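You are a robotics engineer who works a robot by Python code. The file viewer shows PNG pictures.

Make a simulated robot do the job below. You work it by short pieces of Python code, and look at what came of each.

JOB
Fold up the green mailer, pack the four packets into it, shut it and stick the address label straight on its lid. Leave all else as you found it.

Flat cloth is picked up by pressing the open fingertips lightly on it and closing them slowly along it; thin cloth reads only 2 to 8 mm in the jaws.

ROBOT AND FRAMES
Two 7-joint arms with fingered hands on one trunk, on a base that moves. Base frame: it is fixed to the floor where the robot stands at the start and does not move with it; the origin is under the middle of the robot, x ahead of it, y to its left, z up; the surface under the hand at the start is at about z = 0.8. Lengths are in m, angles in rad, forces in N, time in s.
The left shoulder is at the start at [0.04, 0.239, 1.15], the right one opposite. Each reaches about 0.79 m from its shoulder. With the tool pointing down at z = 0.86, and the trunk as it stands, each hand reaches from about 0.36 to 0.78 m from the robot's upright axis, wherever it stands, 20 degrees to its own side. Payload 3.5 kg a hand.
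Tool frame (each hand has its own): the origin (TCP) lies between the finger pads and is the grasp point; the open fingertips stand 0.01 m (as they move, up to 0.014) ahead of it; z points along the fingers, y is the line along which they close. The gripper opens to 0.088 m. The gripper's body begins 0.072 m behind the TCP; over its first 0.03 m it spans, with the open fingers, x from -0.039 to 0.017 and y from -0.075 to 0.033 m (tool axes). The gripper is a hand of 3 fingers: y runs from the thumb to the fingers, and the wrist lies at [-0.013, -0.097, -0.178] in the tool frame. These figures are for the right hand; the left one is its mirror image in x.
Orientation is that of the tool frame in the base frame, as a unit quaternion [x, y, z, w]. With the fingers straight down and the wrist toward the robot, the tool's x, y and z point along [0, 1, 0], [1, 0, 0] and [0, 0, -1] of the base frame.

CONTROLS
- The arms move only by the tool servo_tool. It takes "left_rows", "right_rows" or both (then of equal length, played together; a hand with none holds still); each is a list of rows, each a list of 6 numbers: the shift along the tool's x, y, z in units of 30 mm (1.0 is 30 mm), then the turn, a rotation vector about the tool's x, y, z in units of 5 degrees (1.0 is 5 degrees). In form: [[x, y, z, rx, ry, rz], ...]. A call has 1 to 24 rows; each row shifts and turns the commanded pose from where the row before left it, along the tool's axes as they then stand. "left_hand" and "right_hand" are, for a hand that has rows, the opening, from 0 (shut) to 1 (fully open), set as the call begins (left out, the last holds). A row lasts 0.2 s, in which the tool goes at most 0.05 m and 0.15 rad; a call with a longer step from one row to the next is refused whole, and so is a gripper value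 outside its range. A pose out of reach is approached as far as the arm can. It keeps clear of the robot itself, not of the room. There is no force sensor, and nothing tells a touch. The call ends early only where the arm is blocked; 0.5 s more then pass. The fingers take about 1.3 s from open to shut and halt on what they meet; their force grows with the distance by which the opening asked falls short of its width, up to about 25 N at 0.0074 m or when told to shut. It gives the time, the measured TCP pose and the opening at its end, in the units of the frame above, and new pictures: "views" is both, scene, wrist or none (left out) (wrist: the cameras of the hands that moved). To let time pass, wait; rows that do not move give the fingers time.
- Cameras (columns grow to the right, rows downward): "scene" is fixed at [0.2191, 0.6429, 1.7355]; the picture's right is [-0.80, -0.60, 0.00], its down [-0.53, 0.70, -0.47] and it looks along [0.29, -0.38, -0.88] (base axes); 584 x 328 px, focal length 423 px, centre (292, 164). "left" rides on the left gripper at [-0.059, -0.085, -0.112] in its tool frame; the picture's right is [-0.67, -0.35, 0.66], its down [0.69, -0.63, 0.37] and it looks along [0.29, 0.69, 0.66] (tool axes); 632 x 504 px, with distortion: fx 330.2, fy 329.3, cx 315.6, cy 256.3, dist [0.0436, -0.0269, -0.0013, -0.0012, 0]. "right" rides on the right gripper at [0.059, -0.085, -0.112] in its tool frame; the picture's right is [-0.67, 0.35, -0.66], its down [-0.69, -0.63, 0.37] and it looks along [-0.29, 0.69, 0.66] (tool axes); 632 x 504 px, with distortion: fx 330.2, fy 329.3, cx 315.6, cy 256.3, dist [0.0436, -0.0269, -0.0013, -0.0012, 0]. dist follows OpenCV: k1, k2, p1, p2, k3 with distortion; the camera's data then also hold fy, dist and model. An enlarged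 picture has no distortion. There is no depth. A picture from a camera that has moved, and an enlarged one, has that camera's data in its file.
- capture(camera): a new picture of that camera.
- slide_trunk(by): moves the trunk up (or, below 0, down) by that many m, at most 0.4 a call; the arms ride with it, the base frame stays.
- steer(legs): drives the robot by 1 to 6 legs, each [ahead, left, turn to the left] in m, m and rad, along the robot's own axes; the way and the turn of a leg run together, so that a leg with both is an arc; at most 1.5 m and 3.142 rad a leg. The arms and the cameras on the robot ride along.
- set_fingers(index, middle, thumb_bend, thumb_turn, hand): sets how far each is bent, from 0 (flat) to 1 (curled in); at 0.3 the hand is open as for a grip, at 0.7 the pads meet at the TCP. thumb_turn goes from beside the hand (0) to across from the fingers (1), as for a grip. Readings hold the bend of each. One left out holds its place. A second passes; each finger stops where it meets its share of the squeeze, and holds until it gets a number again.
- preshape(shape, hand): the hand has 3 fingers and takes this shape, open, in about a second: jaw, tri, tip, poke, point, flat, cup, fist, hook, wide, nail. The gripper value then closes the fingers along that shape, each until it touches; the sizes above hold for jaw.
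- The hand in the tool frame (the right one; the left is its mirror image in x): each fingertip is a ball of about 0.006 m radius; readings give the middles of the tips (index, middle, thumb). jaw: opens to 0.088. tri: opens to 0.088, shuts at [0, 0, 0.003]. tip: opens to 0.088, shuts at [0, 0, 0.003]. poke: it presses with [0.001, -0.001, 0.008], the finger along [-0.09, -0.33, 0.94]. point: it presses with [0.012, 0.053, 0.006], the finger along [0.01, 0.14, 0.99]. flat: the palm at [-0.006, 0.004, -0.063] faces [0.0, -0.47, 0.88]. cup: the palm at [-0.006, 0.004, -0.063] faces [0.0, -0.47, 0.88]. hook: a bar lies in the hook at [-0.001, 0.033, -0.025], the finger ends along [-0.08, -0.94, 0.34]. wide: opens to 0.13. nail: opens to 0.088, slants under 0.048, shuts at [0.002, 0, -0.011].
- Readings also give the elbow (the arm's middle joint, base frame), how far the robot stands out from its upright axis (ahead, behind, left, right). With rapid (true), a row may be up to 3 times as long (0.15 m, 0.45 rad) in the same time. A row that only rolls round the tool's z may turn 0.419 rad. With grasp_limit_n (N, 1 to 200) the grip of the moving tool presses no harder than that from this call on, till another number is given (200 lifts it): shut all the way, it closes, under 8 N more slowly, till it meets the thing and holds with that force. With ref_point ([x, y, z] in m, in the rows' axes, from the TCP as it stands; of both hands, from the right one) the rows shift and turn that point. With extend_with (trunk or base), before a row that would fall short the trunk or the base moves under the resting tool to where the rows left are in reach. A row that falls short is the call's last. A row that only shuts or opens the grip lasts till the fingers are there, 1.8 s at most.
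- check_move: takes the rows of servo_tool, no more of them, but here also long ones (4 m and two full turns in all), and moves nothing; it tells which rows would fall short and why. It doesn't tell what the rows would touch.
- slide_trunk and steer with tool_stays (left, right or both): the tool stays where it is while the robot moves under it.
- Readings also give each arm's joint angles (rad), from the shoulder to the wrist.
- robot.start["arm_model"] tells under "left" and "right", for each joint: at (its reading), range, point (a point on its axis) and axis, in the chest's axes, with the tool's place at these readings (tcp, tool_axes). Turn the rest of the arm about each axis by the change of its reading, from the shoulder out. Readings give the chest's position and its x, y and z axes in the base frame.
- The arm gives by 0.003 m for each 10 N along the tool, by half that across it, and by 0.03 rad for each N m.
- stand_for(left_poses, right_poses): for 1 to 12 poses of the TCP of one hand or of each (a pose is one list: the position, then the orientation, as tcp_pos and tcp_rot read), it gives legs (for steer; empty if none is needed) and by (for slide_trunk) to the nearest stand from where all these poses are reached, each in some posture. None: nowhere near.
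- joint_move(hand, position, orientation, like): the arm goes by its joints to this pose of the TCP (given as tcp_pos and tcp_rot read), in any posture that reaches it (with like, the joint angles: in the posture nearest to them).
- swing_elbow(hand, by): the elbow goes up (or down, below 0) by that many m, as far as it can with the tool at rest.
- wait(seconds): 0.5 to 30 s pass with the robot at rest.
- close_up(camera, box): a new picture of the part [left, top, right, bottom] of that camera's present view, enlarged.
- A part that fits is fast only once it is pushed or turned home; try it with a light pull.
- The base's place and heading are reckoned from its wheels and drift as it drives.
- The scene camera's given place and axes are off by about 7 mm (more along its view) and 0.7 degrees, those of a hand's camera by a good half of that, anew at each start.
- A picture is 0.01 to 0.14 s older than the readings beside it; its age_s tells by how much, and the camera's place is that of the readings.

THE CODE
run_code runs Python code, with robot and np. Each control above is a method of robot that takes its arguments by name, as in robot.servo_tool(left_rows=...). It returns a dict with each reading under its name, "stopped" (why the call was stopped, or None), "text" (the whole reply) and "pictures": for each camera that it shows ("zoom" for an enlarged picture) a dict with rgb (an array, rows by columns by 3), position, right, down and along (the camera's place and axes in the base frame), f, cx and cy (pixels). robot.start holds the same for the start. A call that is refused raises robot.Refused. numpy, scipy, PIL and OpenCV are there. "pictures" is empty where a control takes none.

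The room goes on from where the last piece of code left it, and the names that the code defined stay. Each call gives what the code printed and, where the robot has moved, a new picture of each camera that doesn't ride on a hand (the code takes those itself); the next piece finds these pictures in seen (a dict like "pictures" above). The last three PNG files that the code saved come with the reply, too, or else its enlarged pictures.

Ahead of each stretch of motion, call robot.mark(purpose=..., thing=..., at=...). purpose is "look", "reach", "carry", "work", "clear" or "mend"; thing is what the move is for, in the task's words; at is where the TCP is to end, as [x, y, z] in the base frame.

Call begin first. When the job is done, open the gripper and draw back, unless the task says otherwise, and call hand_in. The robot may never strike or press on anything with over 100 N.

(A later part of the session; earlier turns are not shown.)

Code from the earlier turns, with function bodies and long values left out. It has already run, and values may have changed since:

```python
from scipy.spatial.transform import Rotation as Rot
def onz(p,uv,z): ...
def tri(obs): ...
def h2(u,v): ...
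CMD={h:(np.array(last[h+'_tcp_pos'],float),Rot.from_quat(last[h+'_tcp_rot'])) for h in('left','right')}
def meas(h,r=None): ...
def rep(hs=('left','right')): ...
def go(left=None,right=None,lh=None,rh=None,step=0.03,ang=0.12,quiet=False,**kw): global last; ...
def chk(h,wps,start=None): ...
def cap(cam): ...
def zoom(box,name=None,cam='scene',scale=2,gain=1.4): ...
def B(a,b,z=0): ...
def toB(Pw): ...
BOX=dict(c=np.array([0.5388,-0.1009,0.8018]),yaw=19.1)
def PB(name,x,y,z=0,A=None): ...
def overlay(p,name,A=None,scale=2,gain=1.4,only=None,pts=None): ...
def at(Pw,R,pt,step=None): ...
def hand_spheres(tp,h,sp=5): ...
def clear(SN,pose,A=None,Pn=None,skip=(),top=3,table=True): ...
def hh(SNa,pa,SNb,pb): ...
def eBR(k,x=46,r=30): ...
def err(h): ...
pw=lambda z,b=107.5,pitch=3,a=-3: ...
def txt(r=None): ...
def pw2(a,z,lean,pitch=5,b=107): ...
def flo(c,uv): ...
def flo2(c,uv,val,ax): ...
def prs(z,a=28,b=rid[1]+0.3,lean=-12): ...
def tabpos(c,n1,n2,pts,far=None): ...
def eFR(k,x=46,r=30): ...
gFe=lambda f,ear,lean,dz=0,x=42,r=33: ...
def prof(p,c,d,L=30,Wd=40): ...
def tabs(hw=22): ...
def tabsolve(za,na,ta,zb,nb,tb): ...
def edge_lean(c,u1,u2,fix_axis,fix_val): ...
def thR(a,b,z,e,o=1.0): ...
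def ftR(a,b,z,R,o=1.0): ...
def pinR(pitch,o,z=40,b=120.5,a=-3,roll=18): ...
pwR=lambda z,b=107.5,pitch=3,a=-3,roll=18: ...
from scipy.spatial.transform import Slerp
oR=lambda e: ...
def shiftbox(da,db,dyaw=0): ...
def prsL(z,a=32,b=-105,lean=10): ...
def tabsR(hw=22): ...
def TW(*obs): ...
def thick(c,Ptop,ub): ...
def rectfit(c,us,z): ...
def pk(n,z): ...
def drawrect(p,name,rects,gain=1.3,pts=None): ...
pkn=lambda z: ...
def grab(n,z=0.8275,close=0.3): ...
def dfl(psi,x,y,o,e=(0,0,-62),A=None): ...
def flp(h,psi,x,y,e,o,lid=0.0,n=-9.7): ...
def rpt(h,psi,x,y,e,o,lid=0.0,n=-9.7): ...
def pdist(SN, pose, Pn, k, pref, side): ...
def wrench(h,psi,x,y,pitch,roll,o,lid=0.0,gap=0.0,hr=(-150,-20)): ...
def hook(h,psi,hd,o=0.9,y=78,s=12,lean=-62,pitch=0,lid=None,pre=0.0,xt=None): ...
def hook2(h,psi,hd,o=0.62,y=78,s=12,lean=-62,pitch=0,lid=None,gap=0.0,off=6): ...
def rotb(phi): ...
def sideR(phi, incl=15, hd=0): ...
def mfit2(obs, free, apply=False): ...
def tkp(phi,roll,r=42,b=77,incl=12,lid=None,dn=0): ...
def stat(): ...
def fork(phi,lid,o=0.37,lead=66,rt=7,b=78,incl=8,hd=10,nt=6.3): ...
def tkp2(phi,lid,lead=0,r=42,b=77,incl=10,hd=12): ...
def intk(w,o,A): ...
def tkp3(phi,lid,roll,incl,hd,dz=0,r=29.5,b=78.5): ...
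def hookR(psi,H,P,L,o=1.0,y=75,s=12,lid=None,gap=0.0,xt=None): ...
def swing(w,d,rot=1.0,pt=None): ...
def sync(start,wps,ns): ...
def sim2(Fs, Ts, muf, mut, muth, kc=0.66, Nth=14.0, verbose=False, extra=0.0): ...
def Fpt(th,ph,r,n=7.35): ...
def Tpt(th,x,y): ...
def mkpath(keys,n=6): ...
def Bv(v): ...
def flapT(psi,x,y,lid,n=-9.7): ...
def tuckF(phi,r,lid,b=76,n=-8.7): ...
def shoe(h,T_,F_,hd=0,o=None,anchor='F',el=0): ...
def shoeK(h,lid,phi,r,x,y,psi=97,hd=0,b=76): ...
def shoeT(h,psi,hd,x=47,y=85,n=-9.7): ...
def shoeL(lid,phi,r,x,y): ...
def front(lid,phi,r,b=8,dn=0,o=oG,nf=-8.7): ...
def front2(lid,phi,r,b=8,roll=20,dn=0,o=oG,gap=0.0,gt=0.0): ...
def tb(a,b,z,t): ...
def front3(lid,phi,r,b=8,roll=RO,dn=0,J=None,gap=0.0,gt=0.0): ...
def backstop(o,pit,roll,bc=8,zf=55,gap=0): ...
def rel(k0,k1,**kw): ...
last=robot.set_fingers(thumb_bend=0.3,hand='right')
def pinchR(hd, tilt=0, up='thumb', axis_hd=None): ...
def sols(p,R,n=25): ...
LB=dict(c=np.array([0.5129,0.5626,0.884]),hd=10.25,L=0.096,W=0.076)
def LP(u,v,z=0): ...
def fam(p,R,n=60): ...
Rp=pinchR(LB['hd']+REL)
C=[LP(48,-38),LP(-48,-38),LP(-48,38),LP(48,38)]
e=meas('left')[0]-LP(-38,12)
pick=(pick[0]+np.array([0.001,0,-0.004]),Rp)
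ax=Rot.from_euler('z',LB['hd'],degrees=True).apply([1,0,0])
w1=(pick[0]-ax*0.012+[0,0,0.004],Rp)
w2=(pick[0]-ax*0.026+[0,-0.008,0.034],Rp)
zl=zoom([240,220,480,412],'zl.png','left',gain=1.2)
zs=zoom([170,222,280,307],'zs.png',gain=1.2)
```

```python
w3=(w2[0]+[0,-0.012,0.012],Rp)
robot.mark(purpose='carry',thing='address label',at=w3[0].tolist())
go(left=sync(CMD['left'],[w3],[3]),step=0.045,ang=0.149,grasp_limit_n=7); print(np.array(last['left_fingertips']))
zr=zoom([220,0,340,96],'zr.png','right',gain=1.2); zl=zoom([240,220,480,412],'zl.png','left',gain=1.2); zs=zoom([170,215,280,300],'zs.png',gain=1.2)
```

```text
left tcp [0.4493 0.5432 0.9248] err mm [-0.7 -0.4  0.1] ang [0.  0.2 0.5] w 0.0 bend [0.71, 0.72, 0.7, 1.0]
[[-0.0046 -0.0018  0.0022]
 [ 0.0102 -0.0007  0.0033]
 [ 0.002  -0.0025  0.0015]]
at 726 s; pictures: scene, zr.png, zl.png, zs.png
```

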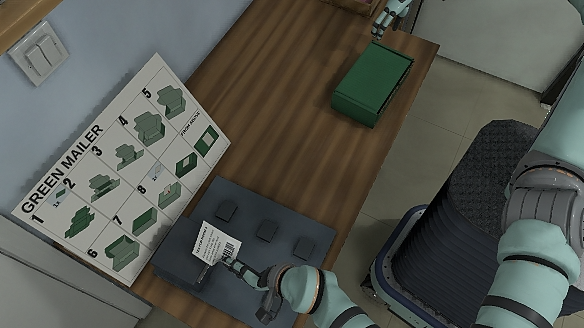

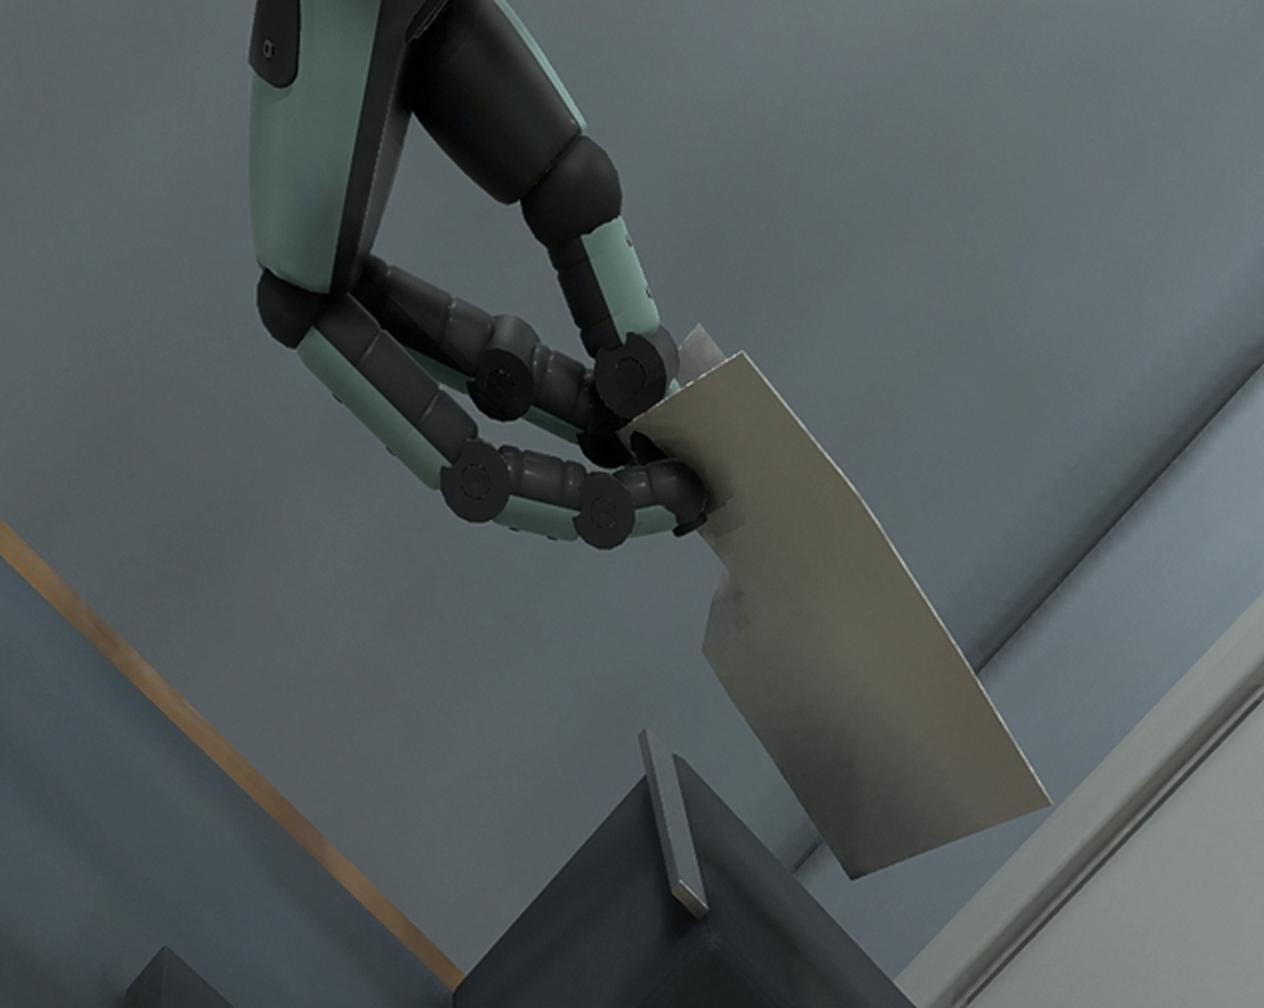

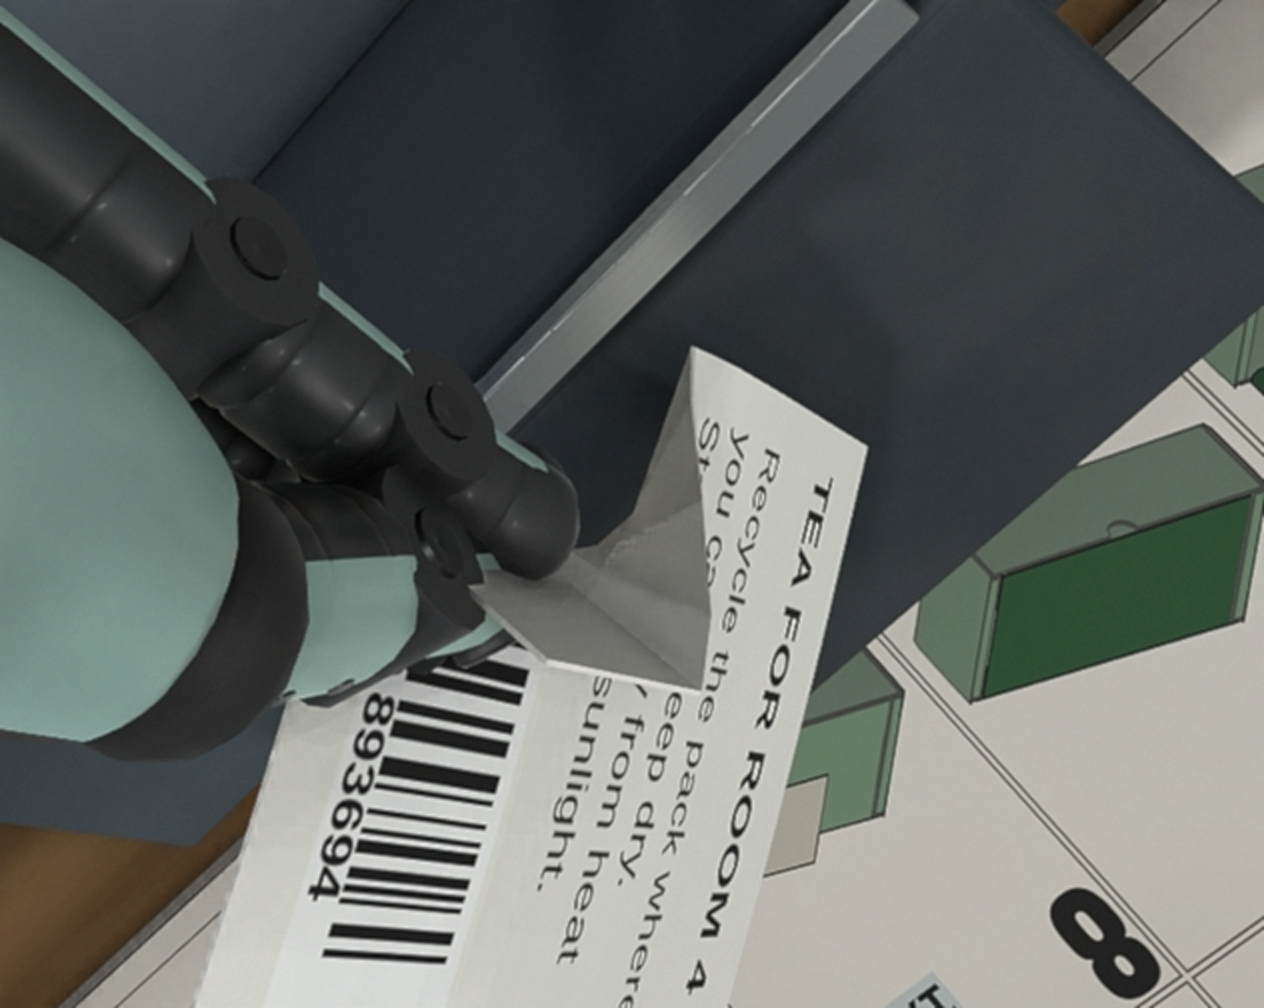

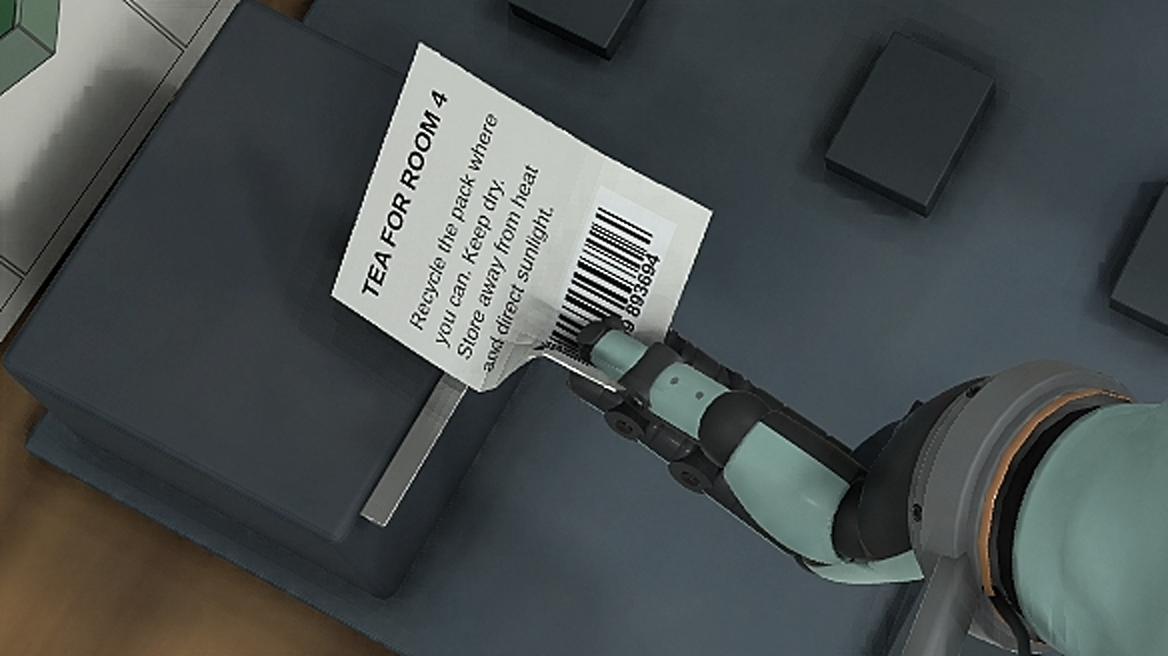

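```python
off=np.array([15,19.])
def tr(*o): 
    X,e=tri([(c,h2(*uv)) for c,uv in o]); return X,np.round(np.array(e)*1000,1)
S_={'FR':((420,43),(1052,803),None),'FL':((331,295),(853,880),(867,446)),'NR':((713,212),(744,352),None),'KL':((482,391),(703,650),(692,347)),'KR':((597,152),(860,497),None)}
pm,Rm=meas('left'); LT={}
for k,(s,r,l) in S_.items():
    o=[(zs,s),(zr,np.array(r)-off)]+([(zl,l)] if l else []); X,e=tr(*o); LT[k]=Rm.inv().apply(X-pm); print(k,X.round(4),e,(LT[k]*1000).round(1))
for a,b in (('FR','FL'),('FR','NR'),('FL','KL'),('FR','KR'),('KL','KR')): print(a,b,round(np.linalg.norm(LT[a]-LT[b])*1000,1))
eb=LT['FL']-LT['FR']; eb/=np.linalg.norm(eb); ea=(LT['FL']-LT['KL'])/np.linalg.norm(LT['FL']-LT['KL'])+(LT['FR']-LT['KR'])/np.linalg.norm(LT['FR']-LT['KR']); print('skew',np.degrees(np.arcsin(ea@eb/np.linalg.norm(ea)))); ea-=eb*(ea@eb); ea/=np.linalg.norm(ea); en=np.cross(ea,eb)
print('world: along',Rm.apply(ea).round(2),'left',Rm.apply(eb).round(2),'normal',Rm.apply(en).round(2))
FC=(LT['FL']+LT['FR'])/2; RL=Rot.from_matrix(np.c_[ea,eb,en])
print('TCP in label frame',(RL.inv().apply(-FC)*1000).round(1),'NR',(RL.inv().apply(LT['NR']-FC)*1000).round(1))
```

```text
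FR [0.5396 0.5127 0.9444] [0.1 0.1] [ 42.4 -19.9  85.3]
FL [0.5286 0.5712 0.8984] [0.5 0.2 0.5] [-17.   26.1  82.4]
NR [0.4465 0.5034 0.9543] [0.4 0.4] [ 39.1 -29.5  -8.2]
KL [0.4768 0.5671 0.9066] [0.3 0.4 0.5] [-20.   18.1  30.5]
KR [0.4786 0.5091 0.9538] [1.3 1.3] [ 37.7 -29.1  24.3]
FR FL 75.2
FR NR 94.1
FL KL 52.6
FR KR 61.8
KL KR 74.8
skew 0.14749908973069392
world: along [ 0.99  0.07 -0.15] left [-0.15  0.78 -0.61] normal [0.08 0.62 0.78]
TCP in label frame [-84.   11.3  -3.2] NR [-93.9 -37.3  -5.5]
at 726 s; pictures: none, as the robot has not moved
```

```python
SLh=hand_spheres(np.array(last['left_fingertips']),'left')
def lidz(a): # top face of the lid
    P0,P1=PB('Lid',0,0,-2.7),PB('Lid',100,0,-2.7); return P0[2]+(a-P0[0])*(P1[2]-P0[2])/(P1[0]-P0[0])
print(lidz(48),lidz(-48),PB('Lid',0,0,-2.7),PB('Lid',123.5,0,-2.7))
def placeP(t,h=0,a=50,b=-20,roll=0,yaw=0):
    Rw_=Rot.from_euler('z',BOX['yaw']+yaw,degrees=True)*Rot.from_euler('x',roll,degrees=True)*Rot.from_euler('y',t,degrees=True); R=Rw_*RL.inv()
    return at(B(a,b,lidz(a)+h),R,FC)[:2]
for t in (15,20,25,30):
    w=placeP(t); print(t,toB(w[0]).round(0),clear(SLh,w,top=2),'wrist',(w[0]+w[1].apply([0.013,-0.097,-0.178])).round(3))
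    for q,m,el in sols(w[0],w[1],14): print('     ',q.round(2),'m %.2f'%m,el.round(2))
w=placeP(22,35); sC=Slerp([0,1],Rot.concatenate([CMD['left'][1],w[1]]))
WC=[(np.array([0.46,0.42,0.96]),sC(0.15)),(np.array([0.48,0.2,0.97]),sC(0.55)),(w[0]+[0.0,0.06,0.02],sC(0.95)),w,placeP(22,0)]
r=chk('left',WC)
```

```text
67.44139628424203 63.753448285892034 [67.1109  0.     68.1756] [-56.298    0.      63.4347]
15 [-32.  -9.  86.] [(-3.2, 'mid2', 'Lid'), (-2.6, 'mid1', 'Tk')] wrist [ 0.288 -0.167  0.975]
      [ 1.4  -0.09 -1.53  1.38  2.43  2.69  0.21] m 0.17 [0.32 0.11 1.04]
      [ 0.7  -0.33 -0.95  1.36  0.17 -2.41 -1.64] m 0.07 [0.2  0.1  0.91]
20 [-30.  -9.  93.] [(4.9, 'mid1', 'Lid'), (5.8, 'mid1', 'F')] wrist [ 0.298 -0.166  0.996]
      [ 1.97 -0.15 -1.94  1.39 -2.52  1.9   1.07] m 0.26 [0.32 0.06 1.18]
      [ 0.68 -0.39 -0.85  1.38  1.44  2.42 -0.46] m 0.02 [0.19 0.09 0.92]
25 [-28.  -9. 100.] [(14.0, 'mid1', 'Lid'), (15.3, 'mid1', 'F')] wrist [ 0.31  -0.165  1.017]
      [ 1.55 -0.04 -1.51  1.41  1.72 -2.51 -0.79] m 0.36 [0.34 0.11 1.08]
      [ 1.94 -0.08 -1.87  1.41 -2.52  1.92  0.97] m 0.32 [0.33 0.07 1.18]
30 [-24.  -9. 107.] [(23.3, 'mid1', 'Lid'), (24.8, 'mid1', 'F')] wrist [ 0.324 -0.164  1.037]
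      [ 2.04 -0.07 -1.9   1.4   1.95 -1.77 -1.06] m 0.33 [0.33 0.07 1.21]
      [ 1.43 -0.04 -1.34  1.4   1.76 -2.7  -0.81] m 0.16 [0.33 0.12 1.05]
every row is in reach
left fingertips at the last pose, as now bent (base frame): [[0.464, -0.09, 0.902], [0.464, -0.101, 0.892], [0.464, -0.096, 0.899]]
at 726 s; pictures: scene
```

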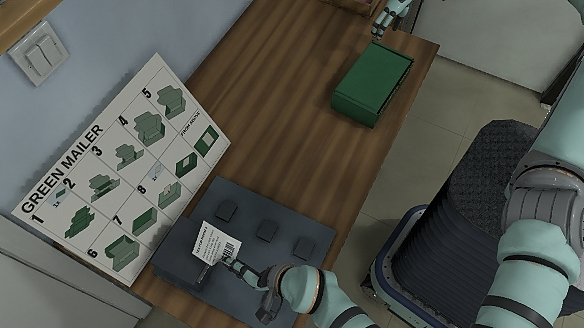

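```python
w=placeP(22,22); sC=Slerp([0,1],Rot.concatenate([CMD['left'][1],w[1]]))
WC=[(np.array([0.452,0.50,0.945]),sC(0.04)),(np.array([0.462,0.40,0.96]),sC(0.2)),(np.array([0.478,0.2,0.965]),sC(0.58)),(w[0]+[0.004,0.07,0.02],sC(0.95)),(w[0]+[0.0,0.015,0.005],sC(1)),w]
PC=sync(CMD['left'],WC,[2,3,6,7,3,2])
SRh=hand_spheres(np.array(last['right_fingertips']),'right')
print([hh(SLh,a,SRh,meas('right'))[0] for a in PC[-6:]],[clear(SLh,a,top=1)[0][0] for a in PC[-8:]])
r=chk('left',PC)
if 'every row' in r['text']:
    robot.mark(purpose='carry',thing='address label',at=w[0].tolist())
    go(left=PC,step=0.045,ang=0.149); print(np.array(last['left_fingertips']),last['left_joint angles'],last['left_elbow']); rep(['right'])
def labpts(pose=None):
    p,R=pose or meas('left'); return np.array([p+R.apply(LT[k]) for k in ('FR','FL','KL','KR','NR')])
pr=cap('right'); overlay(pr,'r.png',gain=1.3,only=['Lid','F','L2','R2'],pts=labpts()); pl=cap('left'); overlay(pl,'l.png',gain=1.3,only=['Lid','F','L2','R2'],pts=labpts())
ps=zoom([310,25,450,135]); overlay(ps,'s.png',gain=1.3,only=['Lid','F','L2','R2'],pts=labpts())
```

```text
[104.3, 91.1, 78.4, 68.2, 64.6, 61.3] [54.5, 49.8, 49.3, 44.5, 39.8, 35.1, 32.6, 30.2]
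every row is in reach
left fingertips at the last pose, as now bent (base frame): [[0.465, -0.09, 0.924], [0.464, -0.101, 0.914], [0.464, -0.096, 0.921]]
left tcp [ 0.4623 -0.0938  0.9208] err mm [ 3.4 -1.5  1. ] ang [ 0.  -0.   0.3] w 0.0 bend [0.71, 0.72, 0.7, 1.0]
[[-0.0061 -0.0011  0.0026]
 [ 0.0089 -0.0009  0.0033]
 [ 0.0006 -0.0032  0.0029]] [1.721, -0.035, -1.611, 1.442, 1.822, -2.402, -0.745] [0.3435, 0.1014, 1.1254]
right tcp [ 0.5196 -0.1667  0.9346] err mm [ 1.6 -1.9 -2.2] ang [ 0.3  0.3 -0.2] w 0.0659 bend [0.47, 0.47, 0.36, 1.0]
at 731 s; pictures: scene, r.png, l.png, s.png
```

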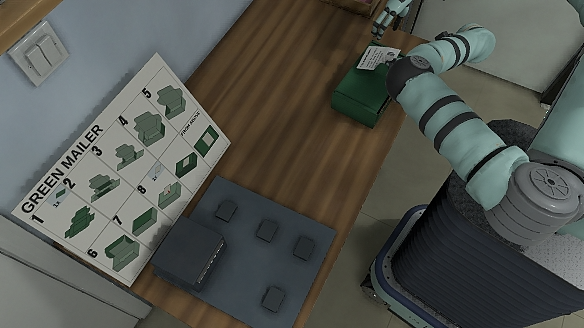

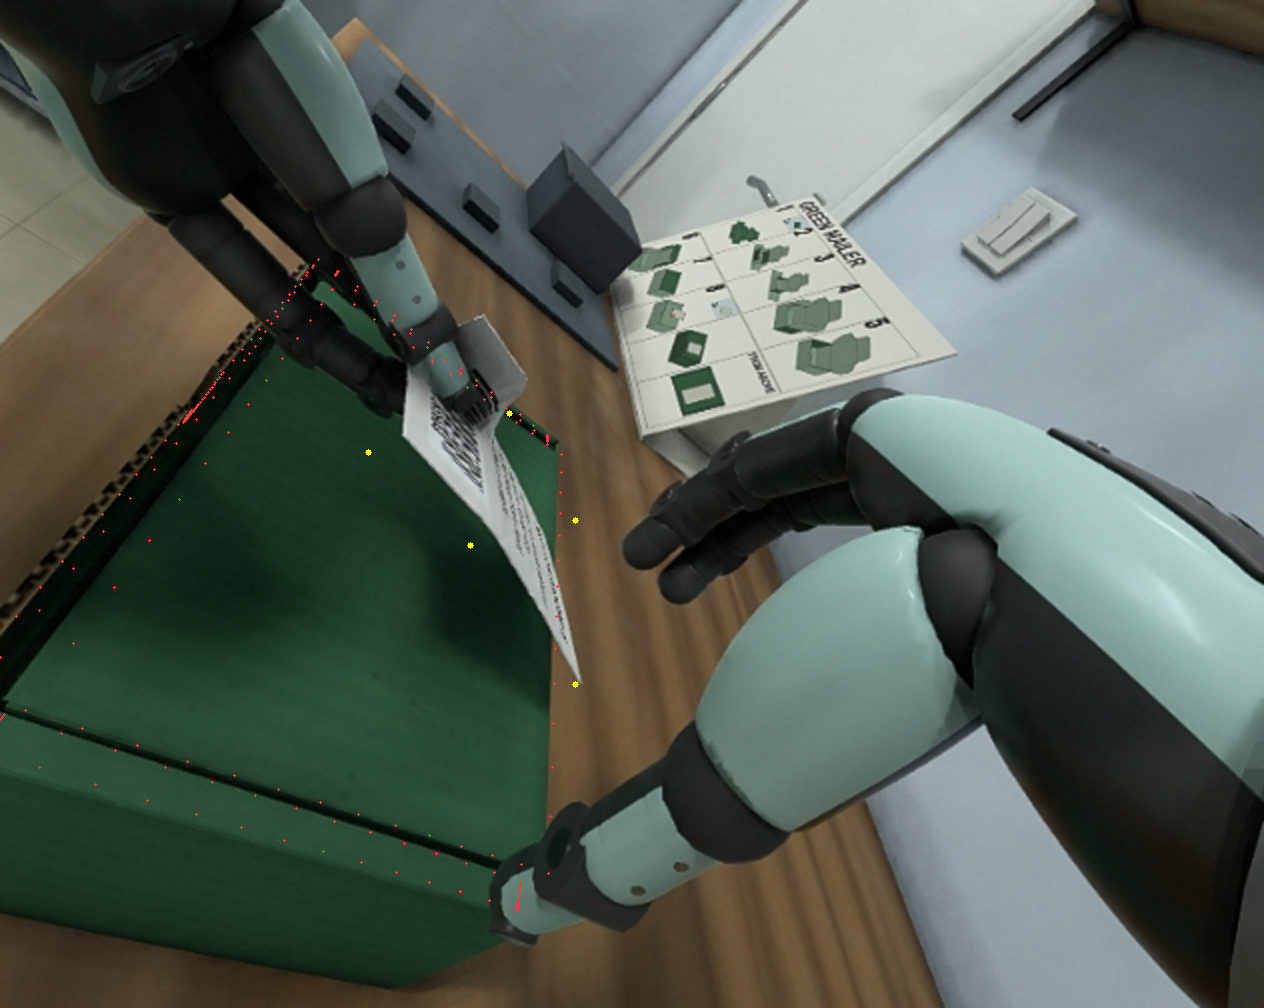

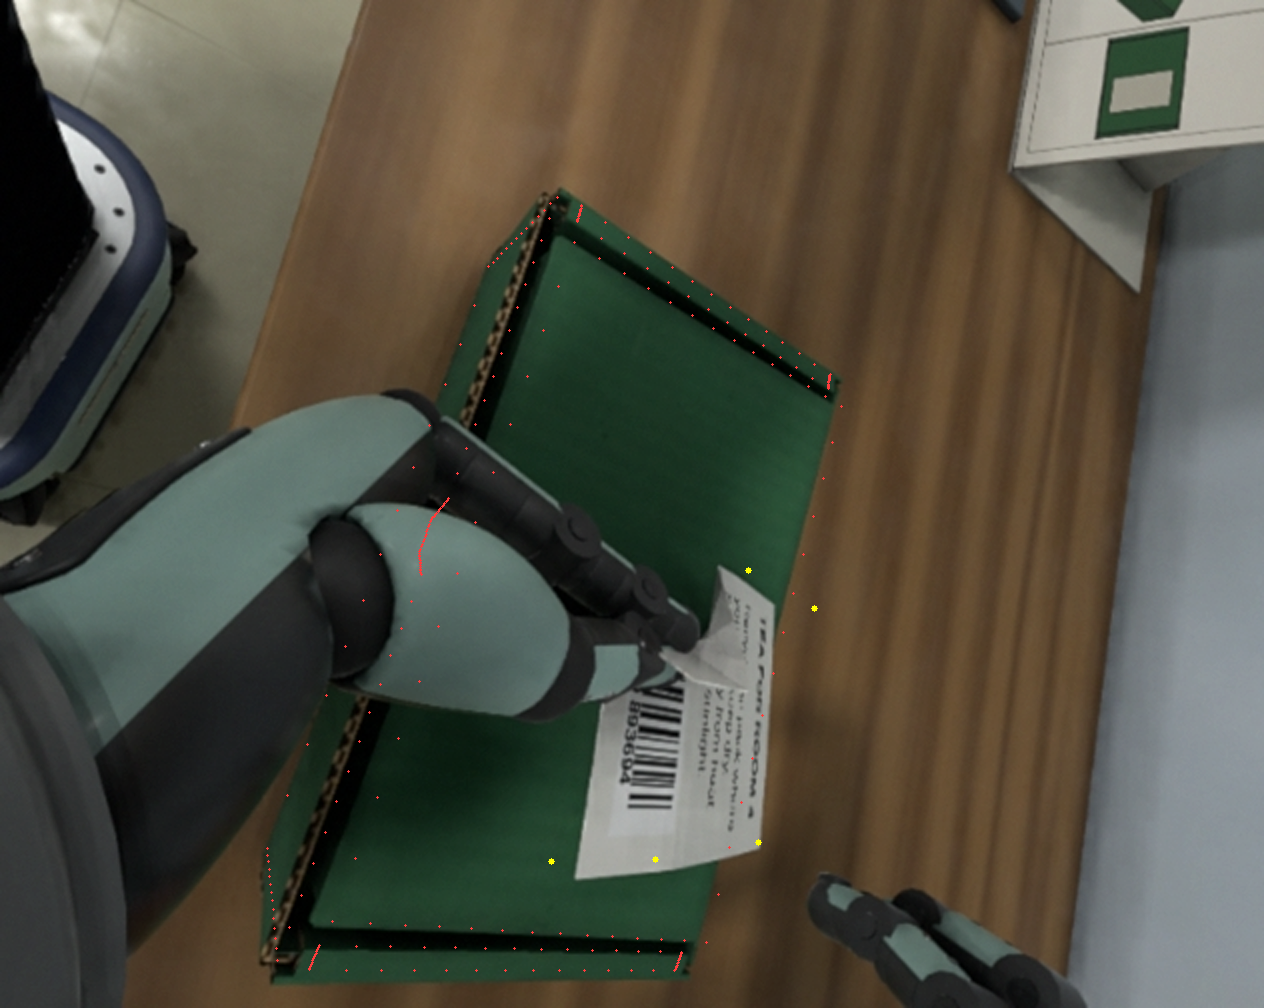

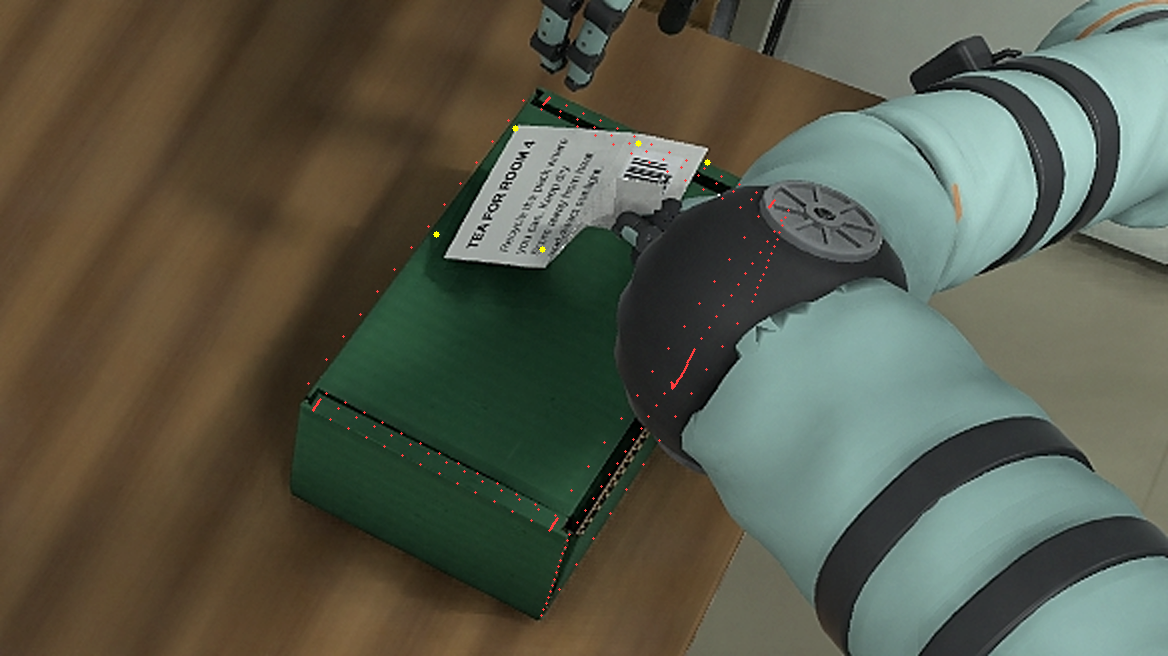

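```python
zr=zoom([130,150,390,358],'zr.png','right',gain=1.3); zl=zoom([240,260,480,452],'zl.png','left',gain=1.3); zs=zoom([335,35,425,85],'zs.png',gain=1.3)
```

```text
at 731 s; pictures: zr.png, zl.png, zs.png
```

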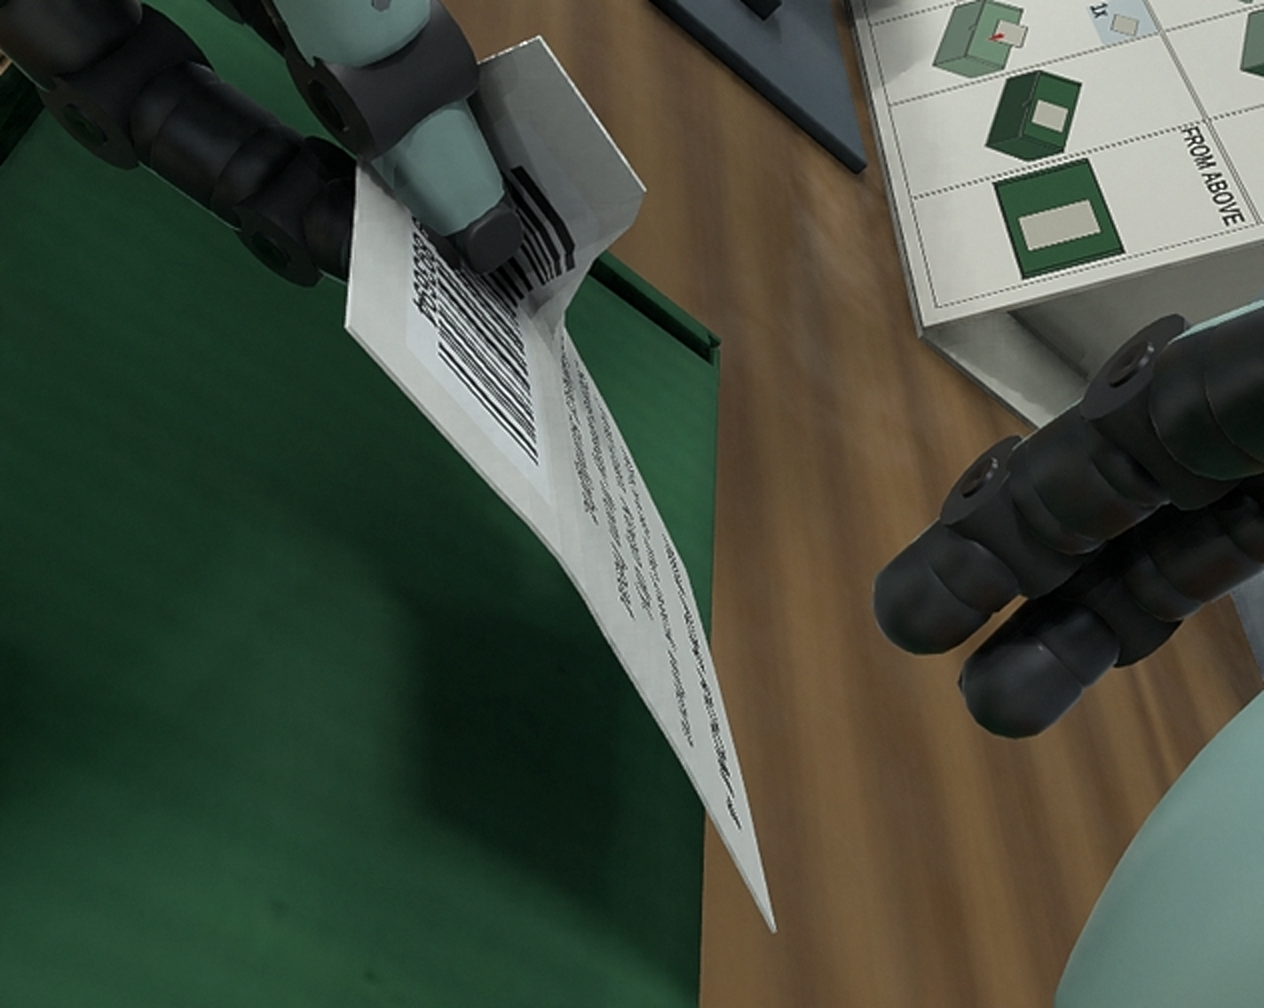

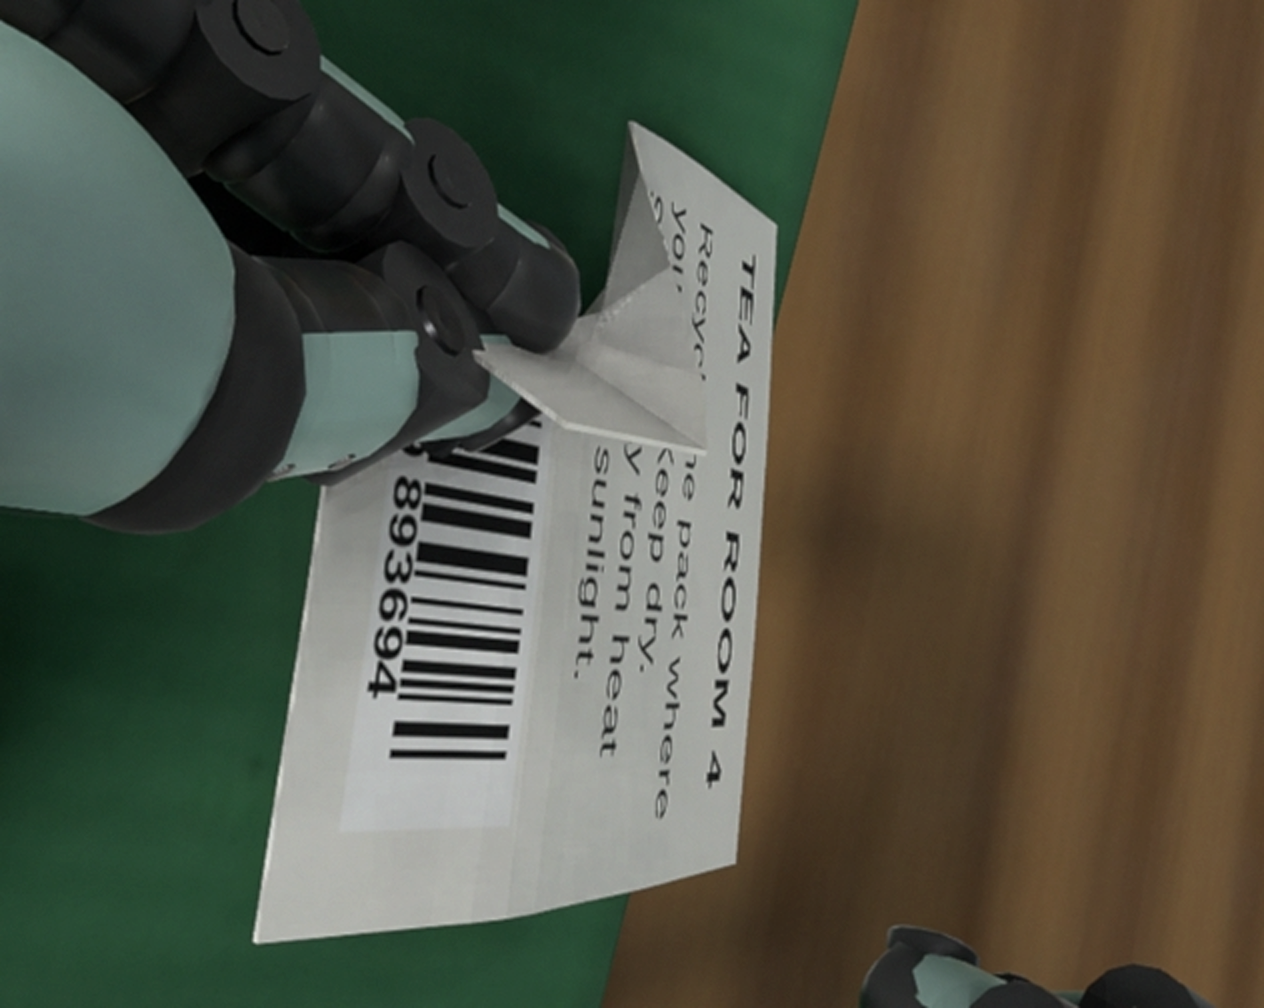

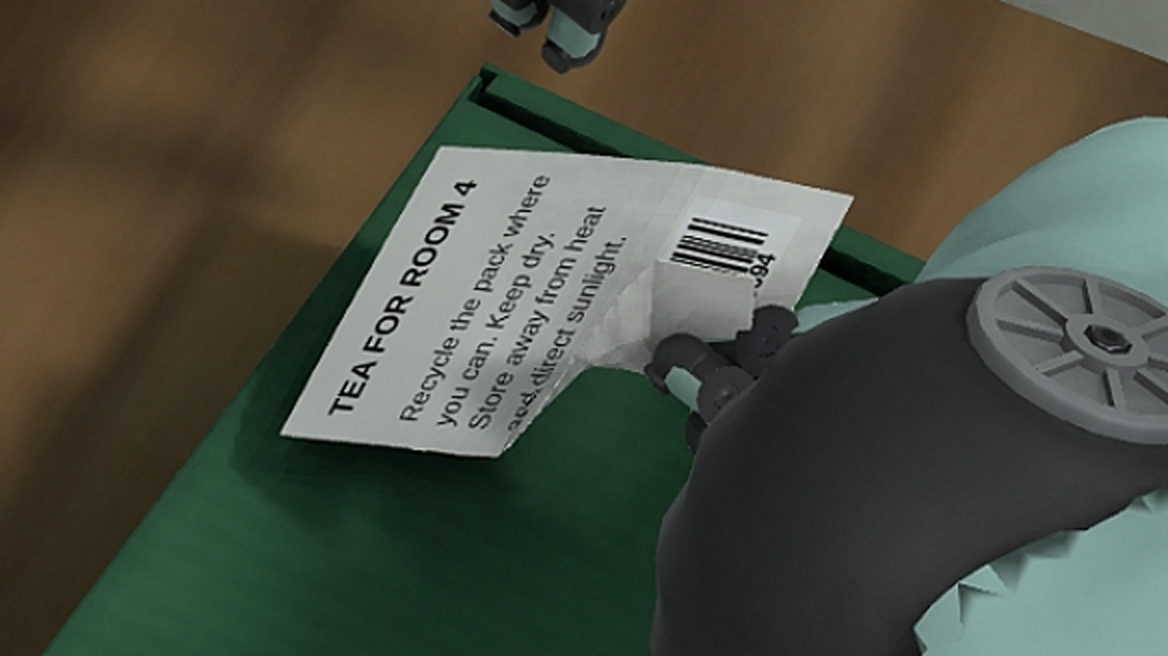

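```python
S_={'FR':((441,146),(776,933),(736,864)),'FL':((279,434),(686,574),(777,225)),'NR':((854,196),(346,326),(255,943)),'KL':((497,458),None,(631,122)),'KR':((690,163),(545,540),(520,916))}
LW={}
for k,(s,r,l) in S_.items():
    o=[(zs,s),(zl,l)]+([(zr,r)] if r else []); X,e=tr(*o); LW[k]=X; print(k,toB(X).round(1),e, '| l+r',toB(tr((zl,l),(zr,r))[0]).round(1) if r else '', '| s+l',toB(tr((zl,l),(zs,s))[0]).round(1))
print(np.linalg.norm(LW['FR']-LW['FL']))
for nm,c,us in (('scene',zs,[(470,85),(45,652)]),('left',zl,[(858,2),(606,1000)]),('right',zr,[(720,370),(699,1000)])):
    print('back edge',nm,[toB(onz(c,h2(*u),B(0,0,67.3)[2])).round(1) for u in us])
print('lid corners left cam',[toB(onz(pl,h2(*u),B(0,0,z)[2])).round(1) for u,z in (((557,237),63),((310,925),63),((833,403),67.5),((696,942),67.5))])
print('lid corners scene',[toB(onz(ps,h2(*u),B(0,0,z)[2])).round(1) for u,z in (((566,516),63),((320,388),67.5),((541,104),67.5))])
```

```text
FR [ 53.3 -60.2  92.2] [0.5 0.3 0.7] | l+r [ 53.5 -60.3  92.3] | s+l [ 53.1 -60.2  91.9]
FL [48.7 14.3 76.9] [0.7 0.1 0.8] | l+r [49.3 14.4 76.8] | s+l [48.3 14.4 76.9]
NR [-33.7 -58.7 128.7] [0.5 0.4 0.8] | l+r [-33.5 -58.8 128.8] | s+l [-34.  -58.8 128.4]
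KL [  1.6  15.5 100.2] [0.5 0.5] | l+r  | s+l [  1.6  15.5 100.2]
KR [ -2.4 -56.9 120.4] [1.9 1.1 2. ] | l+r [ -4.2 -57.5 121.5] | s+l [  0.1 -59.  117.8]
0.07611998790904494
back edge scene [array([  64.1, -102.4,   67.3]), array([62.9, 83. , 67.3])]
back edge left [array([62.2, 50.1, 67.3]), array([ 62.9, -86.7,  67.3])]
back edge right [array([64. , 96. , 67.3]), array([ 64. , -52.7,  67.3])]
lid corners left cam [array([-62.2,  97.4,  63. ]), array([ -61.8, -100.6,   63. ]), array([60.5, 98.4, 67.5]), array([ 61. , -99.7,  67.5])]
lid corners scene [array([-61. , 100.2,  63. ]), array([ 60.6, 101.6,  67.5]), array([  58.4, -100.8,   67.5])]
at 731 s; pictures: none, as the robot has not moved
```

```python
BOX['yaw']+=0.25; BOX['c']=BOX['c']+Bv([0,-0.0005,0])
def labframe(LW):
    eb=LW['FL']-LW['FR']; eb/=np.linalg.norm(eb); u=lambda v:v/np.linalg.norm(v)
    ea=u(LW['FL']-LW['KL'])+u(LW['FR']-LW['KR']); ea-=eb*(ea@eb); ea=u(ea)
    return (LW['FL']+LW['FR'])/2,Rot.from_matrix(np.c_[ea,eb,np.cross(ea,eb)])
def corr(LW,t,h,a=48.5,b=-20):
    # commanded pose that takes the measured far edge to its place
    c,Rl=labframe(LW); Rw_=Rot.from_euler('z',BOX['yaw'],degrees=True)*Rot.from_euler('y',t,degrees=True); dR=Rw_*Rl.inv()
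    print('now yaw,pitch,roll',(Rot.from_euler('z',-BOX['yaw'],degrees=True)*Rl).as_euler('ZYX',degrees=True).round(1),'c',toB(c).round(1))
    p,R=CMD['left']; return (B(a,b,lidz(a)+h)+dR.apply(p-c),dR*R)
w=corr(LW,23,7); print(toB(w[0]).round(1),clear(SLh,w,top=2)); r=chk('left',[w])
if 'every row' in r['text']:
    robot.mark(purpose='carry',thing='address label',at=w[0].tolist())
    go(left=sync(CMD['left'],[w],[3]),step=0.045,ang=0.149); print(np.array(last['left_fingertips']),last['left_joint angles'])
zr=zoom([130,170,390,378],'zr.png','right',gain=1.3); zl=zoom([240,260,480,452],'zl.png','left',gain=1.3); zs=zoom([335,35,425,85],'zs.png',gain=1.3)
```

```text
now yaw,pitch,roll [ -2.6  26.6 -12.9] c [ 50.9 -22.7  84.6]
[-33.1  -7.9 105.3] [(17.4, 'mid1', 'Lid'), (18.5, 'mid1', 'F')]
every row is in reach
left fingertips at the last pose, as now bent (base frame): [[0.461, -0.09, 0.912], [0.46, -0.1, 0.901], [0.461, -0.096, 0.908]]
left tcp [ 0.4595 -0.0933  0.9067] err mm [ 4.5 -0.9 -0.4] ang [0.2 0.1 0.5] w 0.0 bend [0.71, 0.72, 0.7, 1.0]
[[-0.0061 -0.0011  0.0026]
 [ 0.0089 -0.0009  0.0033]
 [ 0.0006 -0.0032  0.0029]] [1.74, -0.133, -1.74, 1.342, 1.897, -2.489, -0.771]
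at 733 s; pictures: scene, zr.png, zl.png, zs.png
```

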